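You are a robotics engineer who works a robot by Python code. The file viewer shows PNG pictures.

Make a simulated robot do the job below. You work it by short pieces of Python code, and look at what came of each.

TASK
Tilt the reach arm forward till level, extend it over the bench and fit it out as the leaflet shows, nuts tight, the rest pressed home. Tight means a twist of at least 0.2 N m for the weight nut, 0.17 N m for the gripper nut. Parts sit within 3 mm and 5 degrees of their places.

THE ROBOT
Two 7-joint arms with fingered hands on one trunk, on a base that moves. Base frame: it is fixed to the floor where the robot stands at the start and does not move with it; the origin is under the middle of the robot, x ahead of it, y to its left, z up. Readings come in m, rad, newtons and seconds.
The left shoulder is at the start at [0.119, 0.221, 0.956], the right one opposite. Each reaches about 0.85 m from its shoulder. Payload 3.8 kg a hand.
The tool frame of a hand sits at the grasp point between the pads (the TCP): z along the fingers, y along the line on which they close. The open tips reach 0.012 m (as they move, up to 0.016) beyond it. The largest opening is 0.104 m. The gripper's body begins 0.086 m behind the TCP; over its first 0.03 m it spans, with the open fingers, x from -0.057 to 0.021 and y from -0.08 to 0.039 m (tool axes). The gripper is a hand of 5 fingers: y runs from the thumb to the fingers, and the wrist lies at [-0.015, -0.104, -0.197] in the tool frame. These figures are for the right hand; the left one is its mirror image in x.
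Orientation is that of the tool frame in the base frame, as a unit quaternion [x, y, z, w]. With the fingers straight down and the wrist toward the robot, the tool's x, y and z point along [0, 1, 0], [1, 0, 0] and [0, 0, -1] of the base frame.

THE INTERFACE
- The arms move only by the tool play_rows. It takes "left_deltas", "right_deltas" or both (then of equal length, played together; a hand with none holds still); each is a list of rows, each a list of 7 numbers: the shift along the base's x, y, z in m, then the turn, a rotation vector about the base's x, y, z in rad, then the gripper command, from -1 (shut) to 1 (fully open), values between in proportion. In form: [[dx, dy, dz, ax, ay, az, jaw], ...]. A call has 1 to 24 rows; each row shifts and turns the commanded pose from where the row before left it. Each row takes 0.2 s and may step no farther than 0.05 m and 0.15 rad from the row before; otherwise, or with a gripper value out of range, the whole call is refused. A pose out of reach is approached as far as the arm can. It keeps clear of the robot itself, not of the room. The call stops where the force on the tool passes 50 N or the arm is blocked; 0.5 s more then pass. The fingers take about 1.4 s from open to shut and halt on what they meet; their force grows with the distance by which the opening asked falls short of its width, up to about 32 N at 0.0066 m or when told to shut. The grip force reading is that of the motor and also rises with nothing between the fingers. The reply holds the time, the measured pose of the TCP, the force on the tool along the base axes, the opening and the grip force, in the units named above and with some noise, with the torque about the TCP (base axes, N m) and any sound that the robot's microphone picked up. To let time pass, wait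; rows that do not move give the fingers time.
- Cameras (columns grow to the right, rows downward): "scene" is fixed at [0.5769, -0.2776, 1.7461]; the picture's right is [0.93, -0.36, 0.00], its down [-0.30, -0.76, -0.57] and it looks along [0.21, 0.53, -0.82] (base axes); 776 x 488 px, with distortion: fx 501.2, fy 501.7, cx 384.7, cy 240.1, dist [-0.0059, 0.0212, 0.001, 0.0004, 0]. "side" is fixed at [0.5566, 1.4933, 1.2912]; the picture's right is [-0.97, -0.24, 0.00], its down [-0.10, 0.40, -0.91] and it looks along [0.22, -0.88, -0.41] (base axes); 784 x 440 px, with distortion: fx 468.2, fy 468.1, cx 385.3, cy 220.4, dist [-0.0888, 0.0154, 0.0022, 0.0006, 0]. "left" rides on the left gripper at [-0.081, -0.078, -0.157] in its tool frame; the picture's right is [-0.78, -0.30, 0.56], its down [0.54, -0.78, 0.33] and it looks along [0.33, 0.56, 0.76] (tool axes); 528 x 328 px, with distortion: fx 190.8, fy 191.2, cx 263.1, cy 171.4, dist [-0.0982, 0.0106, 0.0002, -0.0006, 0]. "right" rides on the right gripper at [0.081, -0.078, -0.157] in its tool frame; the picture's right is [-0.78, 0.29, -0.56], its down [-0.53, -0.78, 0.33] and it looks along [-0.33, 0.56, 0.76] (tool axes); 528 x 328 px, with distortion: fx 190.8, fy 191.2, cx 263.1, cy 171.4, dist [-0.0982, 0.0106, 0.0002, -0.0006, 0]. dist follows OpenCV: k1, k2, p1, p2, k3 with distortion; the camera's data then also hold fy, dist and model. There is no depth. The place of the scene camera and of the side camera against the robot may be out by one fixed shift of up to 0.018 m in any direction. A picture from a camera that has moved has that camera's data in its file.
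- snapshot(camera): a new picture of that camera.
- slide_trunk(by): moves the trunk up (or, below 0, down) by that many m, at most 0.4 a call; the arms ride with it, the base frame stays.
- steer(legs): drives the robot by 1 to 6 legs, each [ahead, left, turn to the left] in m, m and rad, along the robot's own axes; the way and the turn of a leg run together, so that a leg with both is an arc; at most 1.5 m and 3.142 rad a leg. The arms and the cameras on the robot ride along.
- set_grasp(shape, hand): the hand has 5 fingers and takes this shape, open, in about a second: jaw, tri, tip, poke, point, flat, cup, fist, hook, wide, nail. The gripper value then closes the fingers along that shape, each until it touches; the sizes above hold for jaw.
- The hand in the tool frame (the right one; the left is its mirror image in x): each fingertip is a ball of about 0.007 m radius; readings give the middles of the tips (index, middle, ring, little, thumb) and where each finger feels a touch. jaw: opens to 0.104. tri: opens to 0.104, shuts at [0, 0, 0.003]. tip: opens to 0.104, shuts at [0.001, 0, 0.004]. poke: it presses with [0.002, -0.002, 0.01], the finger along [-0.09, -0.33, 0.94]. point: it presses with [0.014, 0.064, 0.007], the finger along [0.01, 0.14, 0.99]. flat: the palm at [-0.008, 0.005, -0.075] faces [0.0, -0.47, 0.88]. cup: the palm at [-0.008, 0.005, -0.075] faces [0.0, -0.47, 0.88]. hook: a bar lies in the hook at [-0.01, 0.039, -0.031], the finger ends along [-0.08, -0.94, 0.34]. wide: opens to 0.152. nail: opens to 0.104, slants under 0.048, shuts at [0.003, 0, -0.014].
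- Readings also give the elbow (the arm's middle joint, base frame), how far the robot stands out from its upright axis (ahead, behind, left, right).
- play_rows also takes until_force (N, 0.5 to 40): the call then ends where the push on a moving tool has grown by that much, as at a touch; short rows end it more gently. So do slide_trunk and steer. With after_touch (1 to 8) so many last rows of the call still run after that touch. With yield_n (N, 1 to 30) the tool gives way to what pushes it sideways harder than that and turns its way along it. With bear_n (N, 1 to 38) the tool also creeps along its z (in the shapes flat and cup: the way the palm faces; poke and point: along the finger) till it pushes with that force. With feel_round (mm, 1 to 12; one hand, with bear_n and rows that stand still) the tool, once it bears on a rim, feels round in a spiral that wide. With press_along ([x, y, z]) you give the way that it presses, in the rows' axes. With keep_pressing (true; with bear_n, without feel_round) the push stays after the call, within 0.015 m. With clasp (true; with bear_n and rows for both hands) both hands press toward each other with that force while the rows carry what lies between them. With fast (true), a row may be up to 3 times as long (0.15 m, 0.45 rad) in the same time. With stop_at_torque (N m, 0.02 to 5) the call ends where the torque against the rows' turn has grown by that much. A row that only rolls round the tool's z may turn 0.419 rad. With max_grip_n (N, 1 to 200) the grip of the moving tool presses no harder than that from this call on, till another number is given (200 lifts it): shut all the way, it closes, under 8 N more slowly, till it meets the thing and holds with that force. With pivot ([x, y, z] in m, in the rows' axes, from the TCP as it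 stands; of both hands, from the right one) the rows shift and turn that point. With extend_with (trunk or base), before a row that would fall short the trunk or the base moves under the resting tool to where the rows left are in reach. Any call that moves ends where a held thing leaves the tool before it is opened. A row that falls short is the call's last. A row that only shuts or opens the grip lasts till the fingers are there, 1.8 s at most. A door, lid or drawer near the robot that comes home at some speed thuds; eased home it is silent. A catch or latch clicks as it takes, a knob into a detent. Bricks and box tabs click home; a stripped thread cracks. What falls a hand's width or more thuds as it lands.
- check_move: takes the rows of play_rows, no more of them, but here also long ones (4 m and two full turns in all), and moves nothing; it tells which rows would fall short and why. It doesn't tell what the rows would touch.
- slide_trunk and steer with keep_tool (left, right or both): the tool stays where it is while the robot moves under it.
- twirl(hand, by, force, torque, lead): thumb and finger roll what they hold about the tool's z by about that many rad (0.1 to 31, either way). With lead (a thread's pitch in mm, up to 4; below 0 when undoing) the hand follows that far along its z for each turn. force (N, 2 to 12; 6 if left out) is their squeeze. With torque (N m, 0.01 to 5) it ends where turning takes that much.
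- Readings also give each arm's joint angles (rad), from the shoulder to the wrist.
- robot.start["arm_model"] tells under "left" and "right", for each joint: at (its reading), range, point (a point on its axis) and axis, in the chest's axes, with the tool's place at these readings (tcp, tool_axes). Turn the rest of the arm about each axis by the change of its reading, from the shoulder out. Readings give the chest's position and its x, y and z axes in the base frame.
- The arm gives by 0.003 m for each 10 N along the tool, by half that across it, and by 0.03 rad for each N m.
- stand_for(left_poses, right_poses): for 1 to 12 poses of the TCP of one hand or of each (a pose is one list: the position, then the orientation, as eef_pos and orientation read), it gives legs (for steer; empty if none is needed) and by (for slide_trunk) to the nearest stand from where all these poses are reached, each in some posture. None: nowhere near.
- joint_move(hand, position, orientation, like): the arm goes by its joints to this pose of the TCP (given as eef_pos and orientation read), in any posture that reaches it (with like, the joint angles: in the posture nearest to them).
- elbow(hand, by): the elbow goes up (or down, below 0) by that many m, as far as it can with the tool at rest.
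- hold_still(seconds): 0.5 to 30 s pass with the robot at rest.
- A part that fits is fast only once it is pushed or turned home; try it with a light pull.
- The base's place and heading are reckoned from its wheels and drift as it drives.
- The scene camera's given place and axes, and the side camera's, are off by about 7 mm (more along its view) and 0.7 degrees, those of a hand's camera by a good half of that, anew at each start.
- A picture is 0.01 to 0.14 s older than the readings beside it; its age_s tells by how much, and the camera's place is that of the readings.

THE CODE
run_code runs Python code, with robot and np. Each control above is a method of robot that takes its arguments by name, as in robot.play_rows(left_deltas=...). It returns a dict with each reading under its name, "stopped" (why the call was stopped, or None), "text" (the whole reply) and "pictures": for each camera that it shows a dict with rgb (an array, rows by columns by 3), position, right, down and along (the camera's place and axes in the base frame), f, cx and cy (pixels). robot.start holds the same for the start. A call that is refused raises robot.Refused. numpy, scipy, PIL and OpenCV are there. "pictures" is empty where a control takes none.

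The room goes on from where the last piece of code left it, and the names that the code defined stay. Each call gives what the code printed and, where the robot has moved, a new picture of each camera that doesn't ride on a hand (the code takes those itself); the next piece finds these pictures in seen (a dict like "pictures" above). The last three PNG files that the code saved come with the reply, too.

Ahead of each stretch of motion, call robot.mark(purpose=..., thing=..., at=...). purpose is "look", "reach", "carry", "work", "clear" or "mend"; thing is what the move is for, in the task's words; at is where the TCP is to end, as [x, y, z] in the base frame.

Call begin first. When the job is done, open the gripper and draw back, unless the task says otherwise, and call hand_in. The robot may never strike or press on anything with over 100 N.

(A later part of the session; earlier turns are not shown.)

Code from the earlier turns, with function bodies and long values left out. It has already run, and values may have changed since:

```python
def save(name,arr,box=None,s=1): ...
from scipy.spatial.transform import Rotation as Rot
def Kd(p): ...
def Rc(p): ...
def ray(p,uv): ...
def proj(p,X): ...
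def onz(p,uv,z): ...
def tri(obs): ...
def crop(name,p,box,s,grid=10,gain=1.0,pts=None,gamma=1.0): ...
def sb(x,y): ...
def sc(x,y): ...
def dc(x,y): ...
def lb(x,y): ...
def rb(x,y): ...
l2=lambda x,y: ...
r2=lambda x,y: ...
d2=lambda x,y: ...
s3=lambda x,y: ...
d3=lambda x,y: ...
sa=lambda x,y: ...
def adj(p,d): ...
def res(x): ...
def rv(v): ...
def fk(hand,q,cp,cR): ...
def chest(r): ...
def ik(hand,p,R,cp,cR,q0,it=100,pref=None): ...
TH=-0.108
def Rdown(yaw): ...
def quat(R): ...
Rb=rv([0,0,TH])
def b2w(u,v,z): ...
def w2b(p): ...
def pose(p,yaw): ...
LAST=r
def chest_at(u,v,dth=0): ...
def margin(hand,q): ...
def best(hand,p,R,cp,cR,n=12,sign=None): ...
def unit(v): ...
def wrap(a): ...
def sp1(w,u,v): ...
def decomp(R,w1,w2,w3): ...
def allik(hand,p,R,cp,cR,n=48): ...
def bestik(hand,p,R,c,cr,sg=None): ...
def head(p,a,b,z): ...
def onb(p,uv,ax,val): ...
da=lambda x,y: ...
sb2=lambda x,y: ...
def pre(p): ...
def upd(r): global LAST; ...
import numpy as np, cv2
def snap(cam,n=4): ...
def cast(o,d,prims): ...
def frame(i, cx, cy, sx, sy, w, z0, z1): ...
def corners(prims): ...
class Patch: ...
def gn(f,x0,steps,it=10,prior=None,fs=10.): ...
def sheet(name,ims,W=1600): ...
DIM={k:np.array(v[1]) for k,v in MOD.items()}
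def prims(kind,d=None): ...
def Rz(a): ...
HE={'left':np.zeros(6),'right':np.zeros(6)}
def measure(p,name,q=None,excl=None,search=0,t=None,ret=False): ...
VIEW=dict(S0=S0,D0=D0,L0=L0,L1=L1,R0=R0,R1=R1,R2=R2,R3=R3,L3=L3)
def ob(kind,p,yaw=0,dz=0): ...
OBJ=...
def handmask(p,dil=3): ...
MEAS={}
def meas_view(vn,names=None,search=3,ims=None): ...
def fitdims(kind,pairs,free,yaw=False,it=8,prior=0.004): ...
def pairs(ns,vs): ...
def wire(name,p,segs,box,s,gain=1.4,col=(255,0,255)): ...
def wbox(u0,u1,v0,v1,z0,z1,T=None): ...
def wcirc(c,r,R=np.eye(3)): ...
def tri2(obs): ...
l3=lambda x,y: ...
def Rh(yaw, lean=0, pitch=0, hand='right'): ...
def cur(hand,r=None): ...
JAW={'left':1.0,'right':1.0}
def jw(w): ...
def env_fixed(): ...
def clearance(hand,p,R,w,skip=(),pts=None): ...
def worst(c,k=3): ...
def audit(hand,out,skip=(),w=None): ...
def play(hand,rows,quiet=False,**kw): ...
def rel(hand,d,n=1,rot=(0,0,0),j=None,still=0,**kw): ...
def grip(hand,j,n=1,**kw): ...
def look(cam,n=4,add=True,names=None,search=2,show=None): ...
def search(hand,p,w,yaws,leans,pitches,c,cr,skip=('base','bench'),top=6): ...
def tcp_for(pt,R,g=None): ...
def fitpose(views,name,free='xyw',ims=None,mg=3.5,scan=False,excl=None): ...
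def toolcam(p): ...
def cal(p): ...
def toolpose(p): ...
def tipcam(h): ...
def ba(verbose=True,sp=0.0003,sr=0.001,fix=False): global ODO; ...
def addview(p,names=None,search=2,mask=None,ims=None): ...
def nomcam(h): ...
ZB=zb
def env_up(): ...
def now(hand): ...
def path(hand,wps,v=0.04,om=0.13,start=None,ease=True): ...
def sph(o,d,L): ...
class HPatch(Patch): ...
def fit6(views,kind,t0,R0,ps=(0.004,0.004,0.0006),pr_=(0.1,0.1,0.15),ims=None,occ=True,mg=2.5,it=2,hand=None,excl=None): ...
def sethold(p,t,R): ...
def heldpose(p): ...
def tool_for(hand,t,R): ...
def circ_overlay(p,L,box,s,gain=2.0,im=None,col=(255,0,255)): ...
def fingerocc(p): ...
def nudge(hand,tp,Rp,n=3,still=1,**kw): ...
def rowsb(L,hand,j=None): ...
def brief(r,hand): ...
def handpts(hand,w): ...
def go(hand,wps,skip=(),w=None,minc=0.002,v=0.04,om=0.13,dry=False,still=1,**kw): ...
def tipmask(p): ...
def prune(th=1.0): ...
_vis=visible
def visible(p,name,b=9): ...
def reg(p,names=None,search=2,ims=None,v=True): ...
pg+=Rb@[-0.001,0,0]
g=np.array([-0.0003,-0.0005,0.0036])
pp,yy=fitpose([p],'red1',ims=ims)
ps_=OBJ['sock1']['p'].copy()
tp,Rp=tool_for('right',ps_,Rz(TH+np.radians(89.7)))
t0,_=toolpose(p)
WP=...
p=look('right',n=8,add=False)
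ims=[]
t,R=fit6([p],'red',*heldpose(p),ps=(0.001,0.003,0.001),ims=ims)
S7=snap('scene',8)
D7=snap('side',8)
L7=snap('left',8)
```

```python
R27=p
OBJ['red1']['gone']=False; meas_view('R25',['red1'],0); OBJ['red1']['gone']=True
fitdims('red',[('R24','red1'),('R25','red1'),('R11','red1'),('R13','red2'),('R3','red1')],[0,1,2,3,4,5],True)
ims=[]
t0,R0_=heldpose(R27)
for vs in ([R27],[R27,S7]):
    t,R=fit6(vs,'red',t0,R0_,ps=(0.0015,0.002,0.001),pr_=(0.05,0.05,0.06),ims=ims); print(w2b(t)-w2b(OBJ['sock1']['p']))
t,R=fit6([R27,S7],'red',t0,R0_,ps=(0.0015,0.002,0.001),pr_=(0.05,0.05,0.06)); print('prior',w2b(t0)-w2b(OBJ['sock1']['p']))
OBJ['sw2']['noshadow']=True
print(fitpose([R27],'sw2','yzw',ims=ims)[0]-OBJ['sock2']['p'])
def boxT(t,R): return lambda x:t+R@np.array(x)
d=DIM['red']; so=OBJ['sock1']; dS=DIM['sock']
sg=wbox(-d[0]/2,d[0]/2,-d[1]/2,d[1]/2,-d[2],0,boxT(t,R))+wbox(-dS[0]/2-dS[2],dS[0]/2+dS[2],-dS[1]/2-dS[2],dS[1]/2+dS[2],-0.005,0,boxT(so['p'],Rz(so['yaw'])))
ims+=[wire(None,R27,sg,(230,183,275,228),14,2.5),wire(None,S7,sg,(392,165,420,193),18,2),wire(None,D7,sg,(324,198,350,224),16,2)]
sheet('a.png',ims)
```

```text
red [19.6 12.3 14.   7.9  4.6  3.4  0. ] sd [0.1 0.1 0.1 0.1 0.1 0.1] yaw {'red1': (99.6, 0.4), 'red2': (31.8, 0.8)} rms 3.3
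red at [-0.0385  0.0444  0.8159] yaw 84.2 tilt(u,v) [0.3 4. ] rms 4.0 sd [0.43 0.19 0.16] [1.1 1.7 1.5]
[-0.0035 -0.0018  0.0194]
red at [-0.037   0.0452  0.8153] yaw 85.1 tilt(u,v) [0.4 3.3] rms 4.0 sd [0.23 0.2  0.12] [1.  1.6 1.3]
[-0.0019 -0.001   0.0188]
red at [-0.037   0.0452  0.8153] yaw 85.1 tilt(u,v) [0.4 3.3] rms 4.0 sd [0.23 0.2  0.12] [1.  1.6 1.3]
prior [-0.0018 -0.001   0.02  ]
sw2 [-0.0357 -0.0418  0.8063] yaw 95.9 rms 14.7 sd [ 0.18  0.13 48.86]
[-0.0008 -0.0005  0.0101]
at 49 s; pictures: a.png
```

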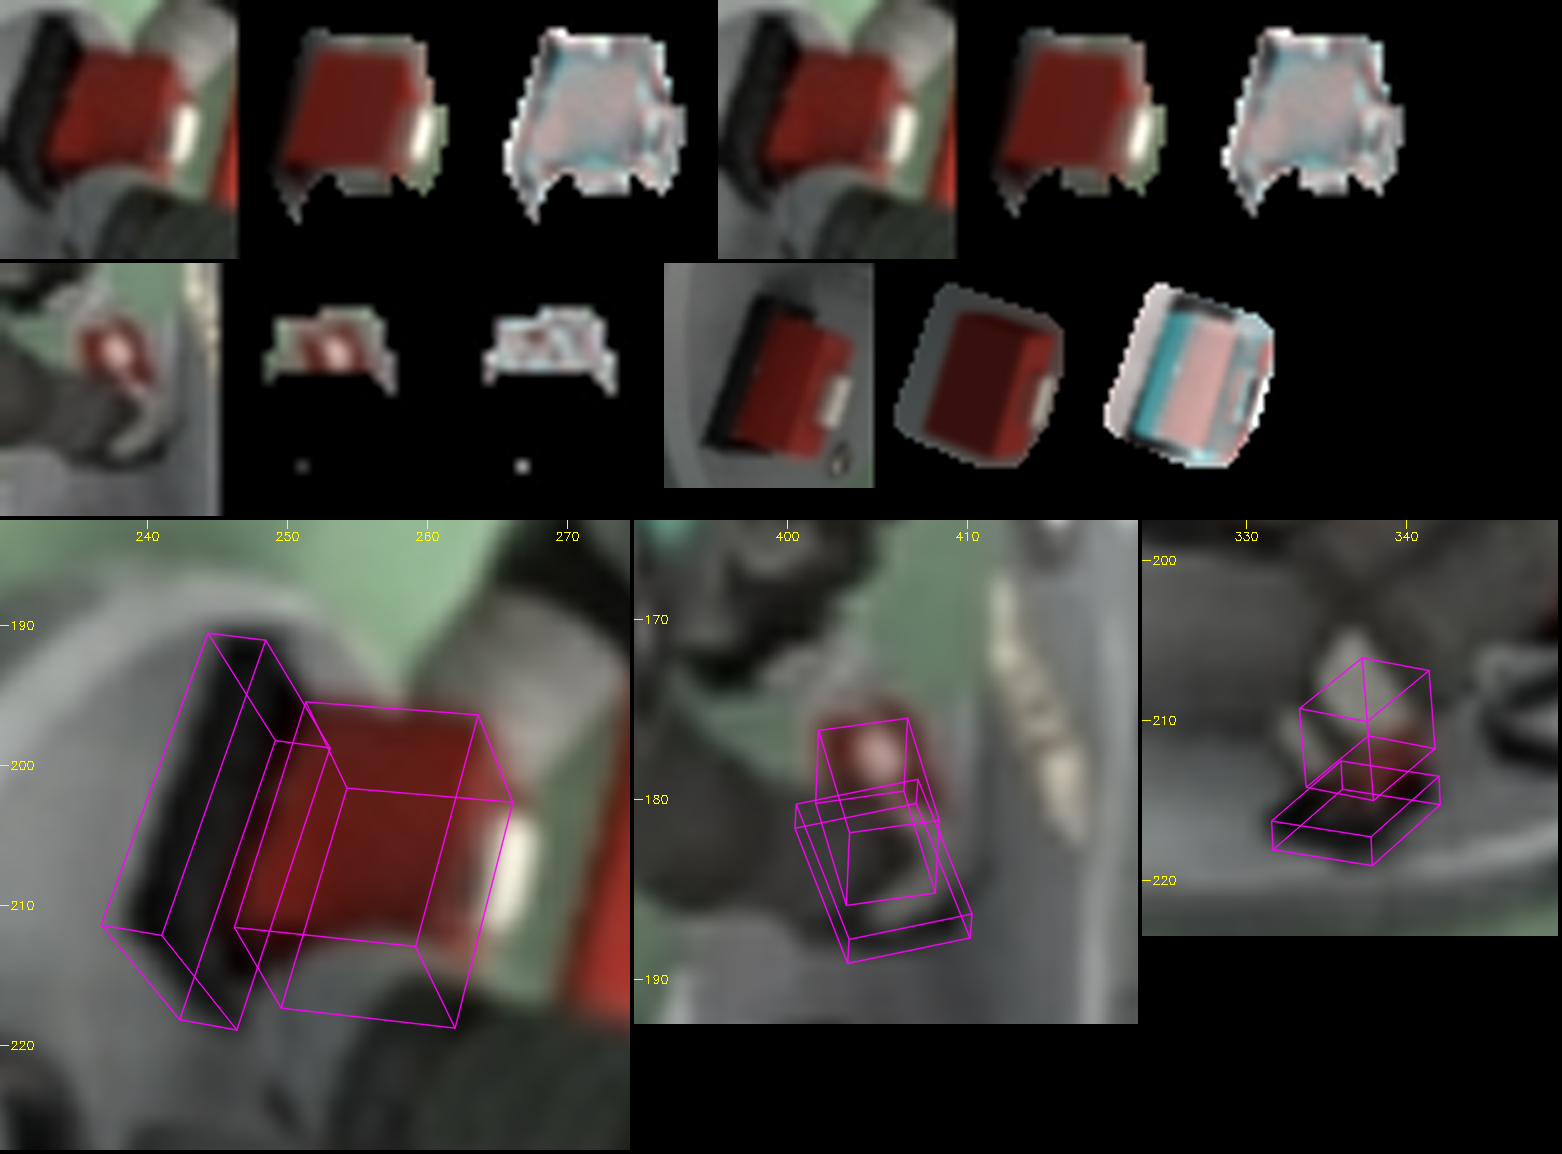

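```python
R=Rz(np.radians(0.8))@R
sethold(R27,t,R)
def corr(p,tgt,Rt,n=3,still=2,**kw):
    # move from where this picture shows the tool
    h=p['cam']; tp,Rp=tool_for(h,tgt,Rt); t0,R0_=toolpose(p); w=Rot.from_matrix(Rp@R0_.T).as_rotvec(); print('corr',np.round(Rb.T@(tp-t0)*1e3,1),np.round(np.degrees(Rb.T@w),1))
    return rel(h,tp-t0,n,w,still=still,**kw)
ps_=OBJ['sock1']['p'].copy(); ps_[2]=0.7966+0.014+0.002
r=corr(R27,ps_,Rz(TH+np.radians(89.7)))
p=look('right',n=8,add=False); ims=[]; S7=snap('scene',8)
reg(p,['ring','pink','yellow','motor'])
t,R=fit6([p,S7],'red',*heldpose(p),ps=(0.0015,0.002,0.001),pr_=(0.05,0.05,0.06),ims=ims); print(w2b(t)-w2b(OBJ['sock1']['p']))
sg=wbox(-d[0]/2,d[0]/2,-d[1]/2,d[1]/2,-d[2],0,boxT(t,R))+wbox(-dS[0]/2-dS[2],dS[0]/2+dS[2],-dS[1]/2-dS[2],dS[1]/2+dS[2],-0.004,0,boxT(so['p'],Rz(so['yaw'])))
ims+=[wire(None,p,sg,(230,183,275,228),14,2.5),crop(None,p,(230,183,275,228),14,gain=2.5)]
sheet('a.png',ims)
```

```text
in tool [-0.0008 -0.0005  0.0019]
corr [ 1.9  0.9 -2.7] [ 3.3 -0.2  3.8]
right t 50.4  | b [-0.0379  0.0493  0.8128] yaw 91.5 z [ 0.648  0.085 -0.756] F [ 0.1 -0.1  1.1] Fm [0.  0.3 0. ] T [ 0.01 -0.02  0.  ] w 0.0157 g 11.6 tips [[1.4, 13.4, 4.5], [0.7, -15.9, 2.8]] elb [-0.28 -0.37  1.02] q [ 1.23  0.66 -1.53  1.86  0.6  -0.53 -0.26]
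   > right_touch: [[0.001, 0.0097, 0.004], -, -, -, [0.0005, -0.0111, 0.0028]]
R28 dp [ 0.2 -0.2 -0.4 -0.1 -0.4  0.3] [('ring', 0.19), ('pink', 0.42), ('yellow', 0.19), ('motor', 0.09)] dropped []
red at [-0.0344  0.0472  0.8127] yaw 87.9 tilt(u,v) [-0.5  1.1] rms 3.9 sd [0.29 0.29 0.16] [1.  1.5 1.5]
[0.0008 0.0009 0.0161]
at 50 s; pictures: scene, side, a.png
```

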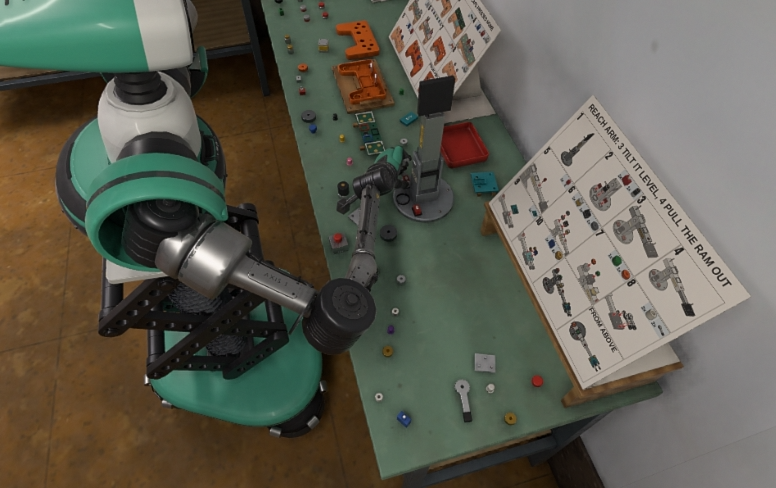

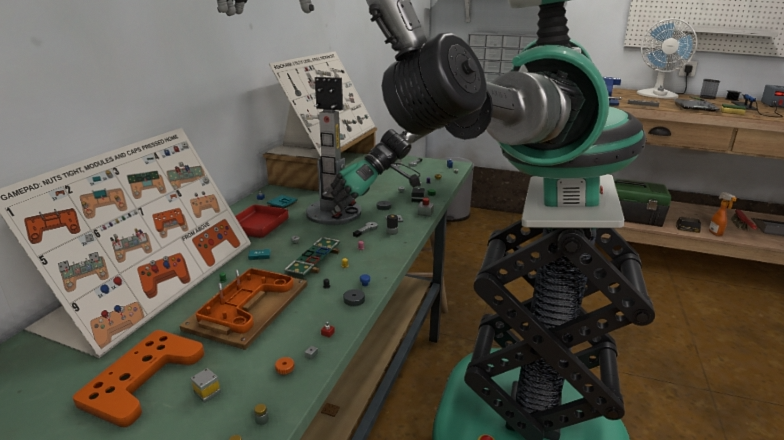

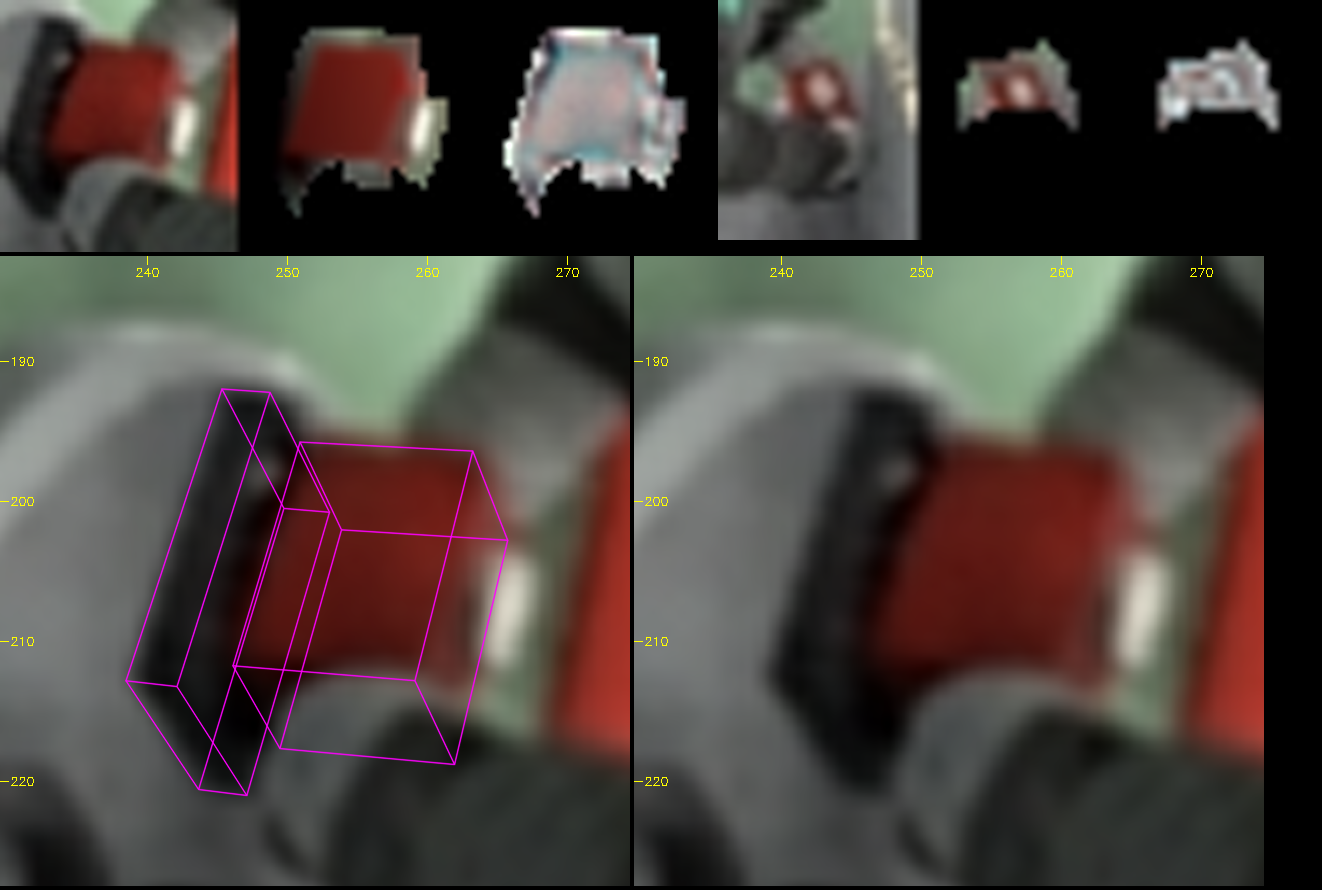

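```python
robot.mark(purpose="work",thing="press the second red switch home",at=(cur('right')[0]-[0,0,0.006]).tolist())
r=play('right',rowsb([[-0.0006,-0.0006,-0.0005,0.008,0,0.015]]+[[0,0,-0.001]]*10,'right'),until_force=4)
p=look('right',n=8,add=False); ims=[]; S7=snap('scene',8)
reg(p,['ring','pink','yellow','motor'])
t,R=fit6([p,S7],'red',*heldpose(p),ps=(0.0015,0.002,0.001),pr_=(0.05,0.05,0.06),ims=ims); print(w2b(t)-w2b(OBJ['sock1']['p']))
ims+=[crop(None,p,(230,183,275,228),14,gain=2.5)]
sheet('a.png',ims)
```

```text
right t 52.2 STOP stopped in row 6 (right hand): the force on the tool changed by as much as was asked; the  | b [-0.0403  0.0494  0.8113] yaw 92.7 z [ 0.643  0.104 -0.758] F [-0.3 -1.3  1.8]  T [-0.01 -0.   -0.01] w 0.0157 g 11.4 tips [[1.4, 13.4, 4.5], [0.7, -15.9, 2.8]] elb [-0.28 -0.37  1.02] q [ 1.25  0.66 -1.54  1.85  0.64 -0.5  -0.29]
   > right_touch: [[0.0009, 0.0092, 0.0028], -, -, -, [0.0, -0.0105, 0.0027]]
R29 dp [ 0.4 -0.7  0.7  0.1 -0.8 -0.3] [('ring', 0.37), ('pink', 0.22), ('yellow', 0.06), ('motor', 0.2)] dropped []
red at [-0.0357  0.0476  0.8101] yaw 88.8 tilt(u,v) [0.1 0.5] rms 3.7 sd [0.27 0.24 0.18] [1.1 1.6 1.6]
[-0.0003  0.0013  0.0138]
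at 52 s; pictures: scene, side, a.png
```

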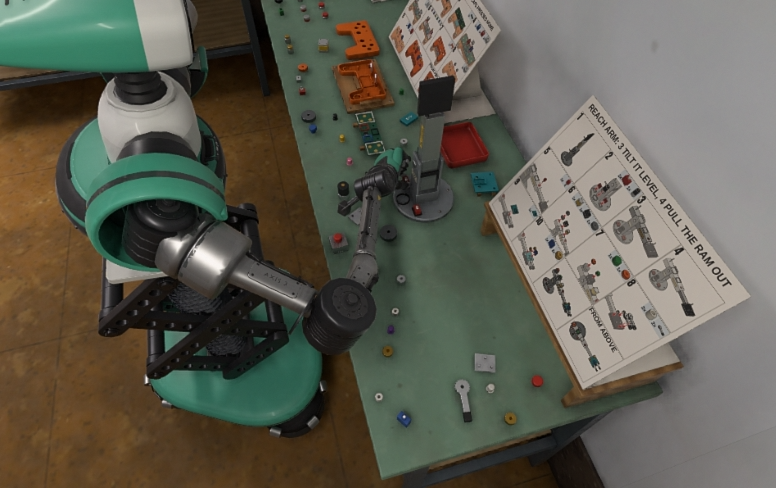

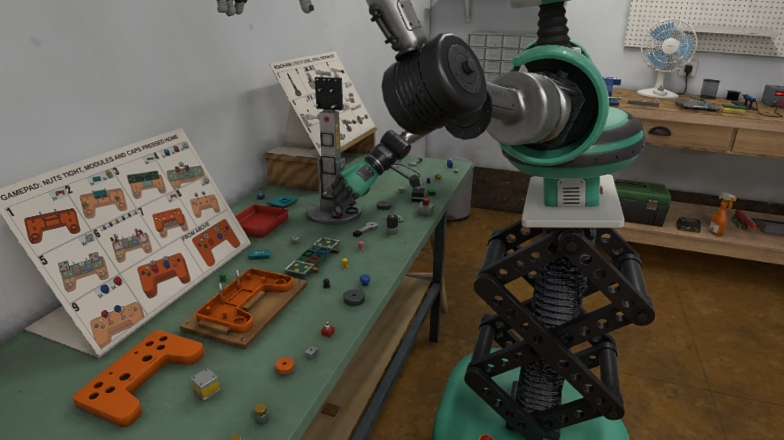

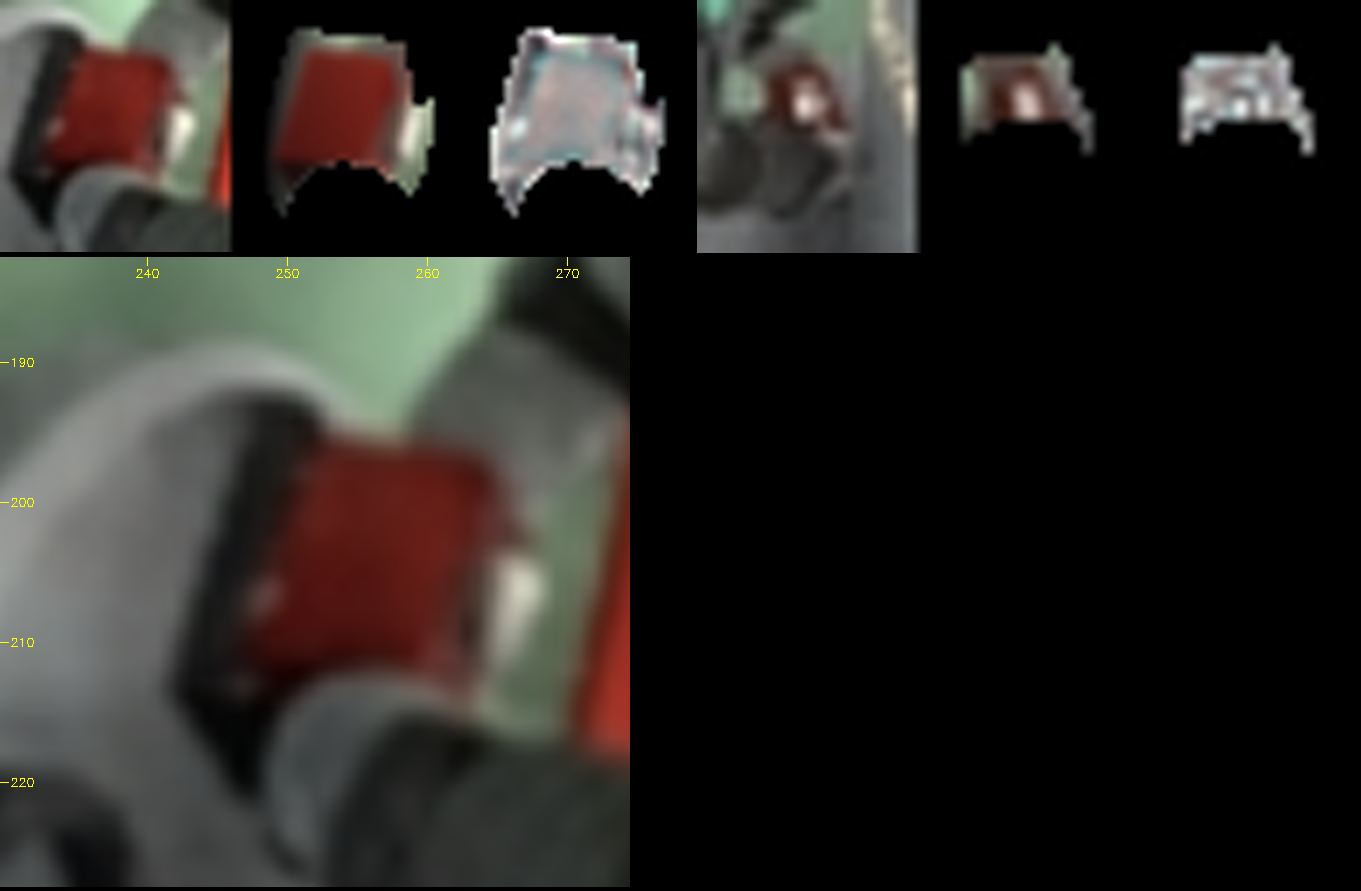

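```python
r=play('right',rowsb([[0,-0.0006,0.0003],[0.0001,-0.0006,0],[0.0001,-0.0005,-0.0003]]+[[0,0,-0.001]]*9,'right'),until_force=5)
p=look('right',n=8,add=False); ims=[]; S7=snap('scene',8)
reg(p,['ring','pink','yellow','motor'])
t,R=fit6([p,S7],'red',*heldpose(p),ps=(0.0015,0.002,0.001),pr_=(0.05,0.05,0.06),ims=ims); print(w2b(t)-w2b(OBJ['sock1']['p']))
ims+=[crop(None,p,(230,183,275,228),14,gain=2.5)]
sheet('a.png',ims)
```

```text
right t 54.4 STOP stopped in row 8 (right hand): the force on the tool changed by as much as was asked; the  | b [-0.039   0.0476  0.8105] yaw 92.6 z [ 0.644  0.104 -0.758] F [-1.2  0.7  2.4]  T [-0.01 -0.    0.01] w 0.0158 g 11.4 tips [[1.4, 13.4, 4.5], [0.1, -16.4, 2.2]] elb [-0.28 -0.37  1.02] q [ 1.24  0.67 -1.54  1.85  0.64 -0.49 -0.29]
   > right_touch: [[0.0009, 0.0092, 0.0046], -, -, -, [0.0002, -0.0118, 0.0017]]
R30 dp [ 0.5  0.9  0.1 -0.1  0.3 -0.3] [('ring', 0.1), ('pink', 0.07), ('yellow', 0.15), ('motor', 0.15)] dropped []
red at [-0.0356  0.0459  0.8103] yaw 91.1 tilt(u,v) [0.8 0.2] rms 3.3 sd [0.26 0.25 0.17] [1.2 1.5 1.5]
[-0.0003 -0.0003  0.014 ]
at 54 s; pictures: scene, side, a.png
```

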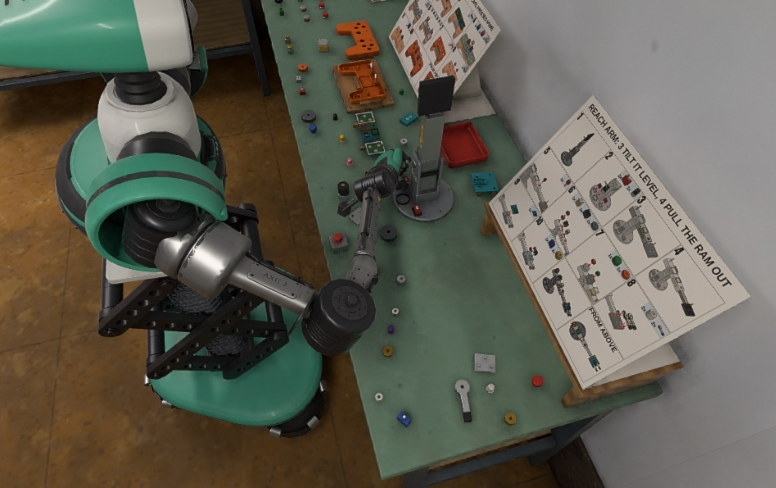

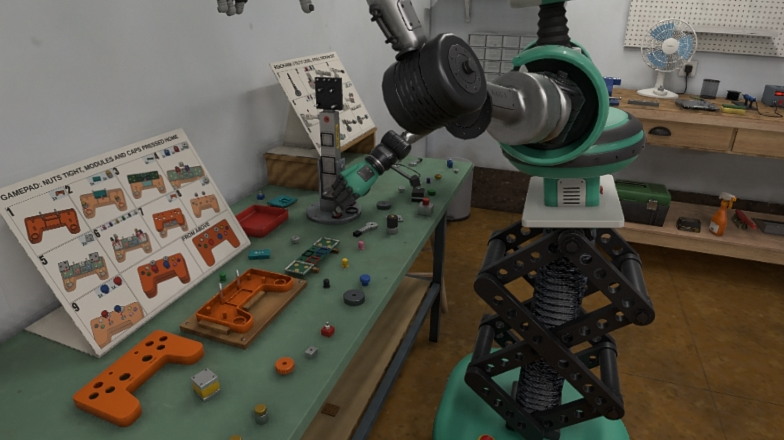

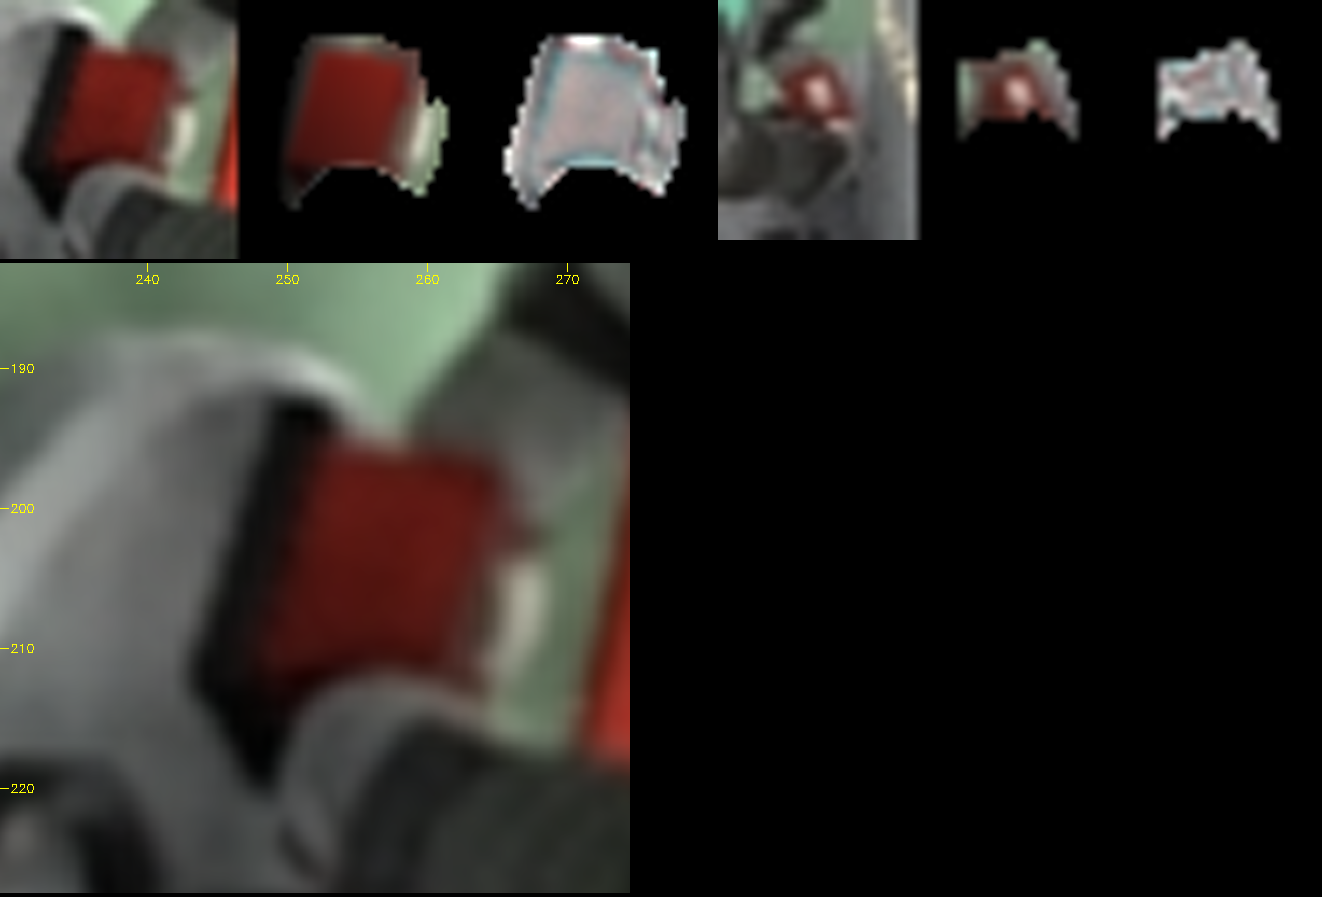

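```python
r=play('right',rowsb([[0,0,0]]*3,'right'),bear_n=10,feel_round=2,press_along=[0,0,-1])
p=look('right',n=8,add=False); ims=[]; S7=snap('scene',8)
reg(p,['ring','pink','yellow','motor'])
t,R=fit6([p,S7],'red',*heldpose(p),ps=(0.0015,0.002,0.001),pr_=(0.05,0.05,0.06),ims=ims); print(w2b(t)-w2b(OBJ['sock1']['p']))
ims+=[crop(None,p,(230,183,275,228),14,gain=2.5)]
sheet('a.png',ims)
```

```text
right t 59.2 STOP stopped in row 3 (right hand): it sank and bears again, or is held from two sides; the com | b [-0.0398  0.0477  0.8068] yaw 92.5 z [ 0.652  0.081 -0.754] F [-0.3  1.1  3.1] Fm [-1.6 -0.6  5.4] T [-0.    0.01  0.01] w 0.0156 g 12.5 tips [[0.2, 14.6, 3.9], [0.6, -14.2, 2.0]] elb [-0.28 -0.37  1.02] q [ 1.24  0.66 -1.54  1.85  0.62 -0.52 -0.29]
   > right_touch: [[0.0003, 0.0095, 0.004], -, -, -, [-0.0014, -0.0119, 0.003]]
   > the right tool went since the first touch: [-0.0001, -0.0009, -0.0035]
   > heard: snap
R31 dp [-0.6 -1.2 -0.4 -0.  -0.3 -0.2] [('ring', 0.1), ('pink', 0.05), ('yellow', 0.42), ('motor', 0.15)] dropped []
red at [-0.0349  0.0463  0.8066] yaw 89.8 tilt(u,v) [-1.3 -0.2] rms 3.2 sd [0.31 0.25 0.14] [1.4 1.5 1.9]
[ 0.0004 -0.0001  0.0103]
at 59 s; pictures: scene, side, a.png
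```

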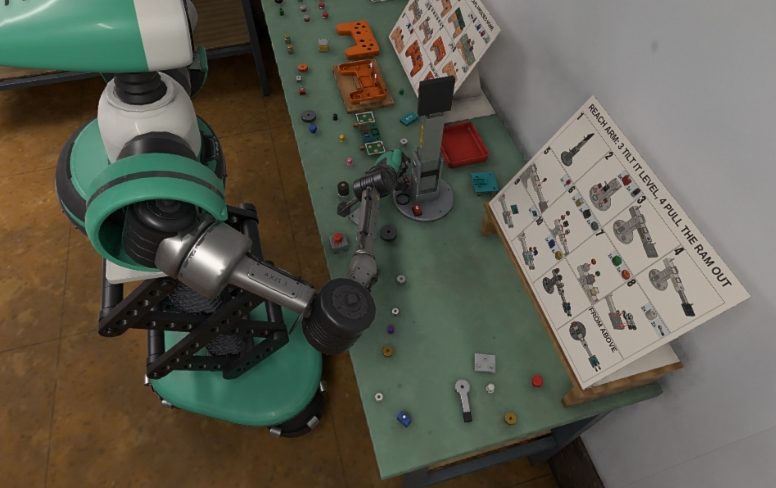

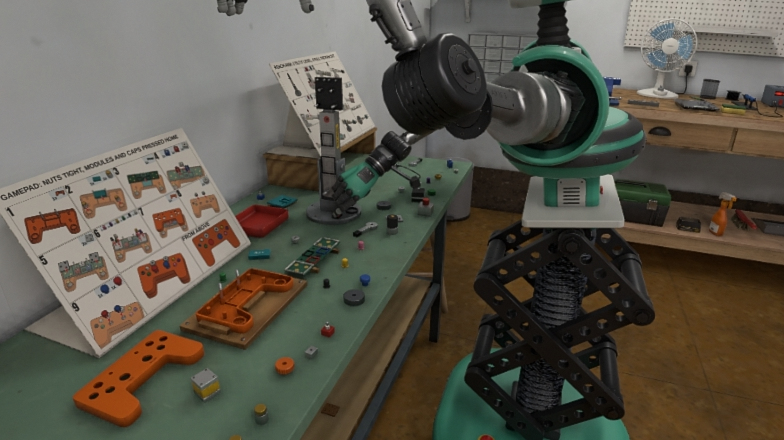

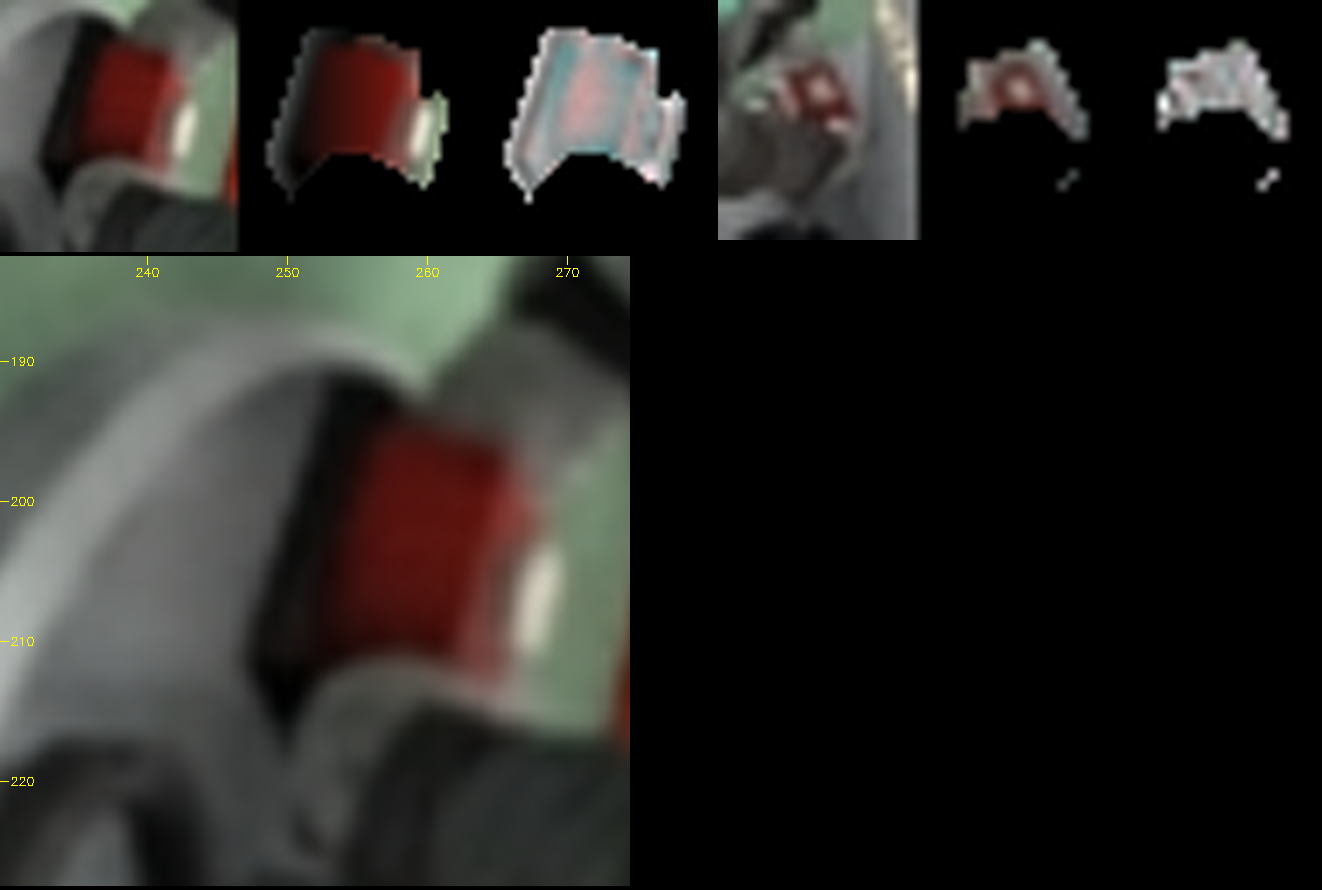

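```python
r=play('right',rowsb([[0,0,0.0015]]*3+[[0,0,0]]*2,'right'))
fm=r['right_mean force'][2]; assert fm<-1.2,fm
OBJ['sw1']=dict(kind='red',p=OBJ['sock1']['p']+[0,0,0.010],yaw=TH+np.pi/2,noshadow=True); OBJ['sw2']['p']=OBJ['sock2']['p']+[0,0,0.010]; OBJ['sock1']['gone']=True
robot.mark(purpose="clear",thing="second red switch",at=(cur('right')[0]+Rb@[-0.02,0,0.02]).tolist())
r=grip('right',jw(0.0245))
fitdims('motor',[('R27','motor'),('L3','motor'),('D0','motor'),('S0','motor')],[0,1,2,3])
R=Rh(90,-42); pg=OBJ['motor']['p']-[0,0,0.014]; print(w2b(OBJ['motor']['p']),w2b(OBJ['ring']['p']))
t0,_=now('right'); tp=tcp_for(pg,R,g)
WP=[(t0+Rb@[-0.012,0.001,0.016],None,None,0.012),(b2w(-0.10,0.056,0.875),R,jw(0.042)),(tp+Rb@[0.01,0,0.048],R,jw(0.042)),(tp+Rb@[0,0,0.028],R,None,0.015)]
print(worst(clearance('right',tp,R,0.042),3),worst(clearance('right',tcp_for(OBJ['ring']['p']+[0,0,0.026],R),R,0.04),4))
rows=go('right',WP,skip=('sw1',),dry=True)
```

```text
right t 60.4  | b [-0.0396  0.0479  0.807 ] yaw 92.7 z [ 0.649  0.08  -0.757] F [ 0.1  0.6 -3.7] Fm [ 0.2  1.7 -3.1] T [-0.03 -0.01  0.02] w 0.0156 g 11.8 tips [[0.2, 14.6, 3.9], [0.8, -15.0, 2.6]] elb [-0.29 -0.37  1.02] q [ 1.24  0.66 -1.54  1.85  0.63 -0.53 -0.3 ]
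   > right_touch: [[-0.0005, 0.0094, 0.0041], -, -, -, [-0.0005, -0.0107, 0.0028]]
right t 61.9  | b [-0.0383  0.0492  0.8078] yaw 92.7 z [ 0.65   0.085 -0.755] F [ 0.5  4.2 -3. ] Fm [ 0.6  2.8 -3.2] T [ 0.07 -0.04  0.05] w 0.022 g 0.0 tips [[0.0, 18.4, 4.5], [2.1, -17.0, 2.3]] elb [-0.28 -0.37  1.02] q [ 1.24  0.65 -1.54  1.85  0.62 -0.52 -0.29]
   > right_touch: [-, -, -, -, [-0.0005, -0.0189, 0.0023]]
motor [13.6 44.2 25.9 13.1] sd [0.1 0.4 0.1 0. ] yaw {} rms 6.2
[-0.1894  0.0597  0.823 ] [-0.0555  0.003   0.797 ]
[('motor', 6.4), ('bench', 19.6), ('pink', 71.1)] [('sw1', 12.1), ('sw2', 13.1), ('tower', 15.7), ('base', 21.6)]
rows 9 clear [('tower', 1.5), ('base', 5.8), ('boom', 9.7), ('motor', 11.0)] ik [0.66, 0.41, 0.16, 0.16]
check: every row is in reach
right fingertips at the last pose, as now bent (base frame): [[0.786, 0.502, 0.837], [0.748, 0.487, 0.889], [0.755, 0.484, 0.906], [0.76, 0.482, 0.918], [0.779, 0.468, 0.838]]
at 62 s; pictures: scene, side
```

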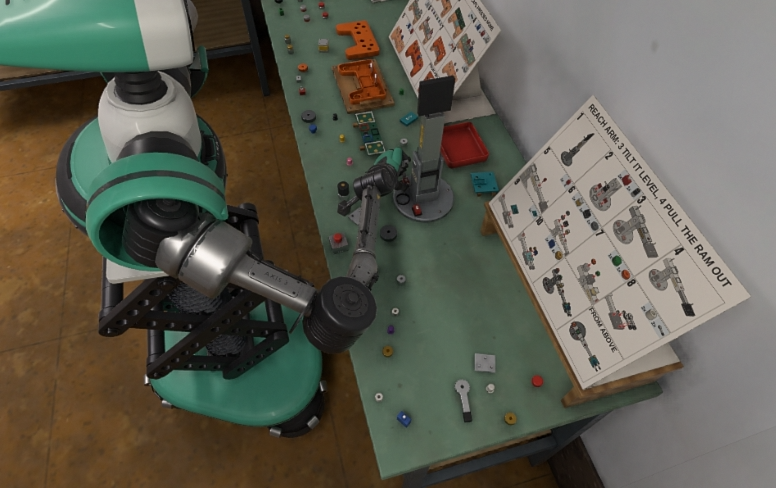

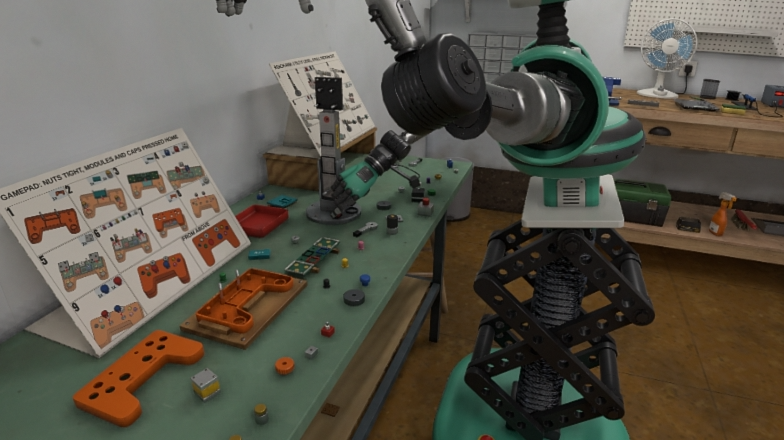

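```python
WP=[(t0+Rb@[-0.006,0.0015,0.003],None,None,0.006),(t0+Rb@[-0.025,0.002,0.022],None,None,0.015),(b2w(-0.11,0.056,0.875),R,jw(0.042)),(tp+Rb@[0.01,0,0.048],R,jw(0.042)),(tp+Rb@[0,0,0.028],R,None,0.015)]
robot.mark(purpose="reach",thing="black motor",at=tp.tolist())
r=go('right',WP,skip=('sw1',),minc=-0.002,still=2)
p=look('right',n=6,add=False); ims=[]; reg(p,['ring','pink','yellow','motor','weight1','bluecap'],ims=ims)
sheet('b.png',ims); save('a.png',np.clip(p['rgb']*1.3,0,255),None,3)
print(w2b(OBJ['motor']['p']),Rb.T@(tcp_for(OBJ['motor']['p']-[0,0,0.014],R,g)-toolpose(p)[0]))
```

```text
rows 10 clear [('tower', 1.4), ('base', 3.6), ('boom', 10.3), ('motor', 11.0)] ik [0.67, 0.52, 0.2, 0.16, 0.16]
right t 64.5  | b [-0.1936  0.0591  0.8391] yaw 90.0 z [ 0.67  -0.001 -0.743] F [ 0.5  0.5 -0.1] Fm [-0.3  0.1  0.4] T [-0.    0.03 -0.02] w 0.0429 g 0.0 tips [[-0.3, 28.4, 4.2], [0.1, -29.4, 3.4]] elb [-0.31 -0.37  0.99] q [ 1.09  0.68 -1.56  2.36  0.2  -1.04  0.02]
R32 dp [ 0.5 -0.3  0.3 -0.  -0.1 -0.1] [('ring', 0.12), ('pink', 0.32), ('yellow', 0.25), ('motor', 0.62), ('bluecap', 0.18)] dropped []
[-0.1896  0.0598  0.8228] [ 0.0009  0.0029 -0.0284]
at 65 s; pictures: scene, side, b.png, a.png
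```

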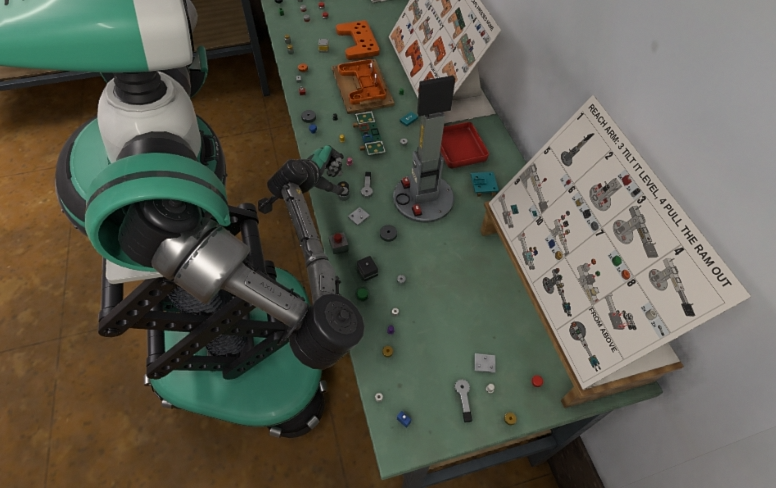

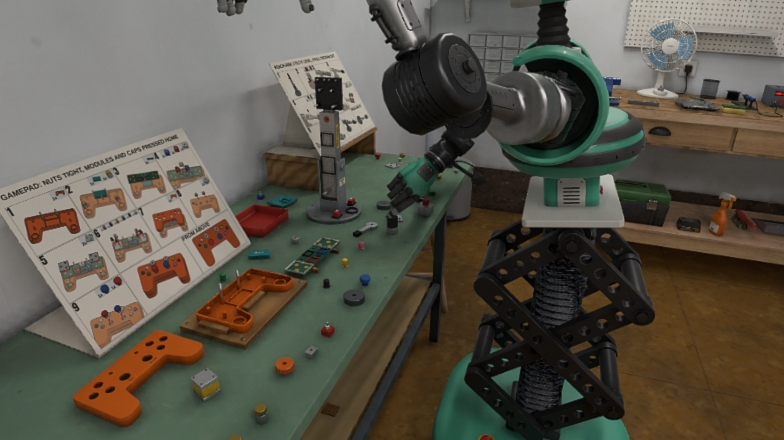

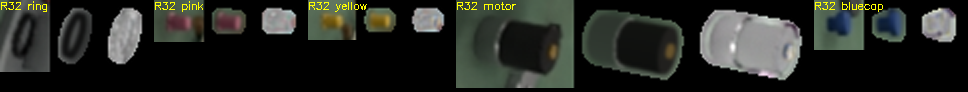

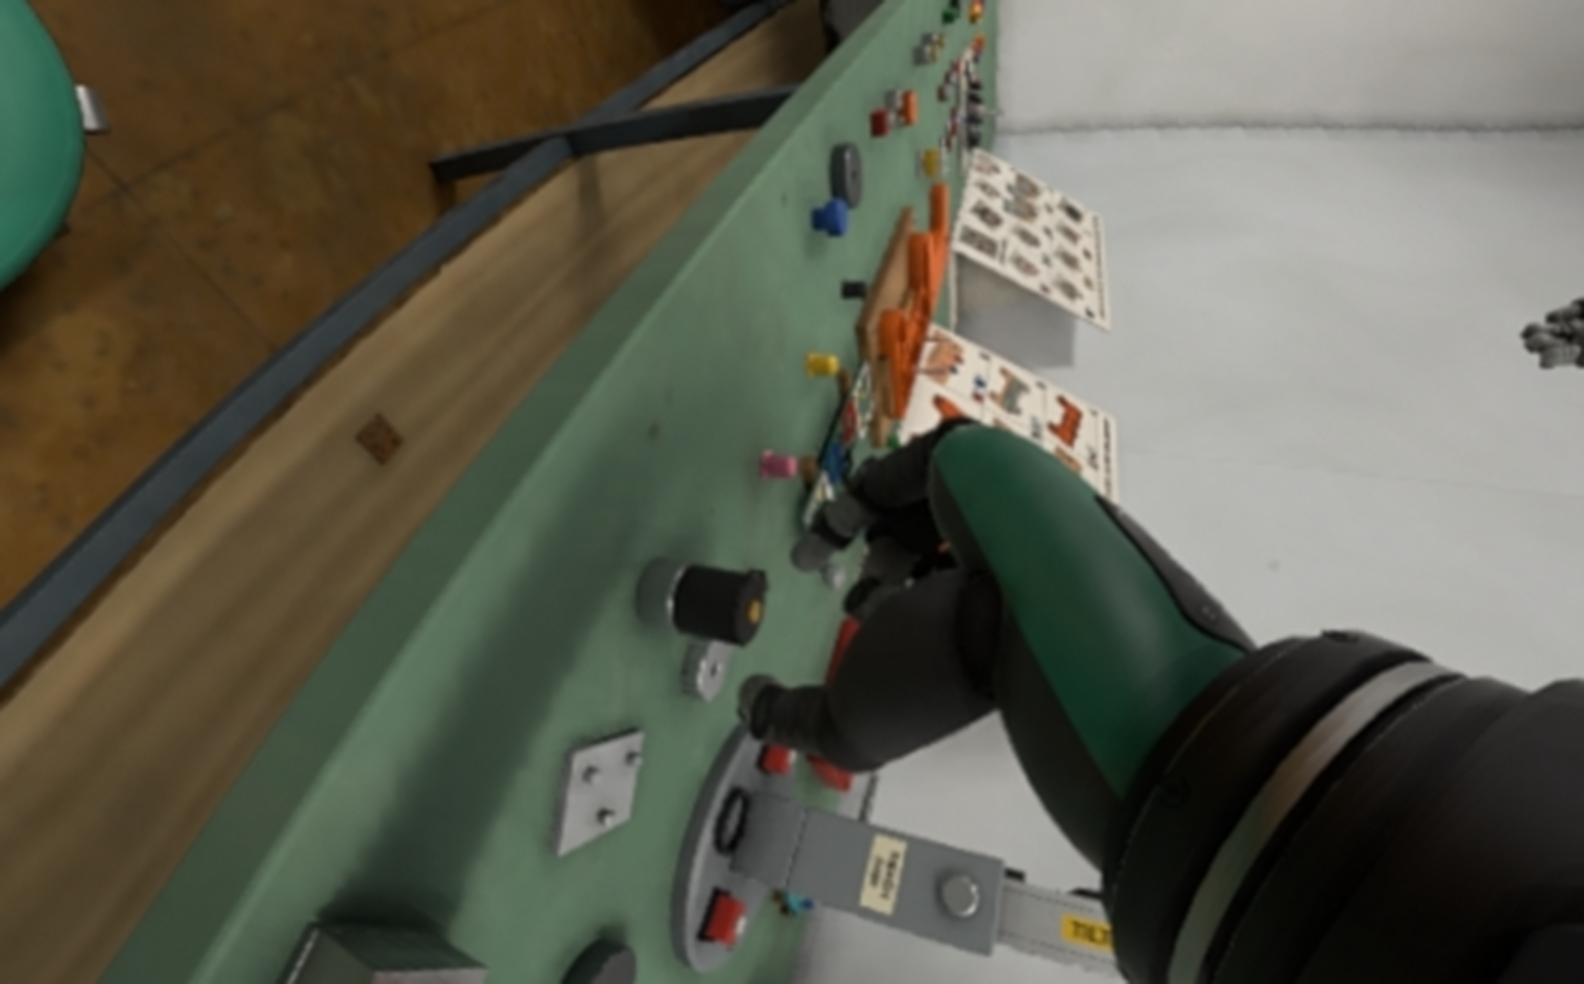

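```python
MEAS.pop(('R32','motor'),None); ba(False,sp=0.0005,sr=0.0007)
tp=tcp_for(OBJ['motor']['p']-[0,0,0.014],R,g); t0,_=toolpose(p)
rows,out=path('right',[(tp+[0,0,0.008],R,None,0.012),(tp,R,None,0.006)],start=toolpose(p)); audit('right',out)
r=play('right',rows+[[0,0,0,0,0,0,JAW['right']]]*2)
p=look('right',n=6,add=False); S7=snap('scene',4); D7=snap('side',4); ims=[]; reg(p,['ring','pink','yellow','bluecap'])
print('tips - axis',Rb.T@(toolpose(p)[0]+R@g-OBJ['motor']['p']),Rb.T@(cur('right')[0]+R@g-OBJ['motor']['p']))
ims.append(crop(None,p,(215,165,300,245),8,gain=2.5)); tt,RR=toolpose(p)
for v in (S7,D7):
    u=proj(cal(v),OBJ['motor']['p']); ims.append(crop(None,v,(u[0]-20,u[1]-20,u[0]+20,u[1]+20),11,gain=1.8,pts=[u]+[proj(cal(v),tt+RR@np.array(LAST['right_fingertips'][i])) for i in(0,4)]))
sheet('a.png',ims)
```

```text
rows 5 clear [('motor', 6.3), ('bench', 19.5), ('pink', 71.3), ('pinblock', 78.2)] ik [0.16, 0.21, 0.21]
right t 66.0  | b [-0.1928  0.061   0.8117] yaw 90.0 z [ 0.67  -0.001 -0.743] F [-0.8  0.4  0.2] Fm [ 0.2  0.3 -0.2] T [ 0.01  0.03 -0.02] w 0.0429 g 0.0 tips [[-0.3, 28.4, 4.2], [0.1, -29.4, 3.4]] elb [-0.32 -0.38  0.98] q [ 1.04  0.67 -1.59  2.3   0.12 -0.99  0.03]
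R33 dp [ 0.2 -0.1  0.1  0.3 -0.  -0.2] [('ring', 0.08), ('yellow', 0.57), ('bluecap', 0.02)] dropped []
tips - axis [ 0.0003 -0.0004 -0.0136] [-0.0006  0.0007 -0.0136]
at 66 s; pictures: scene, side, a.png
```

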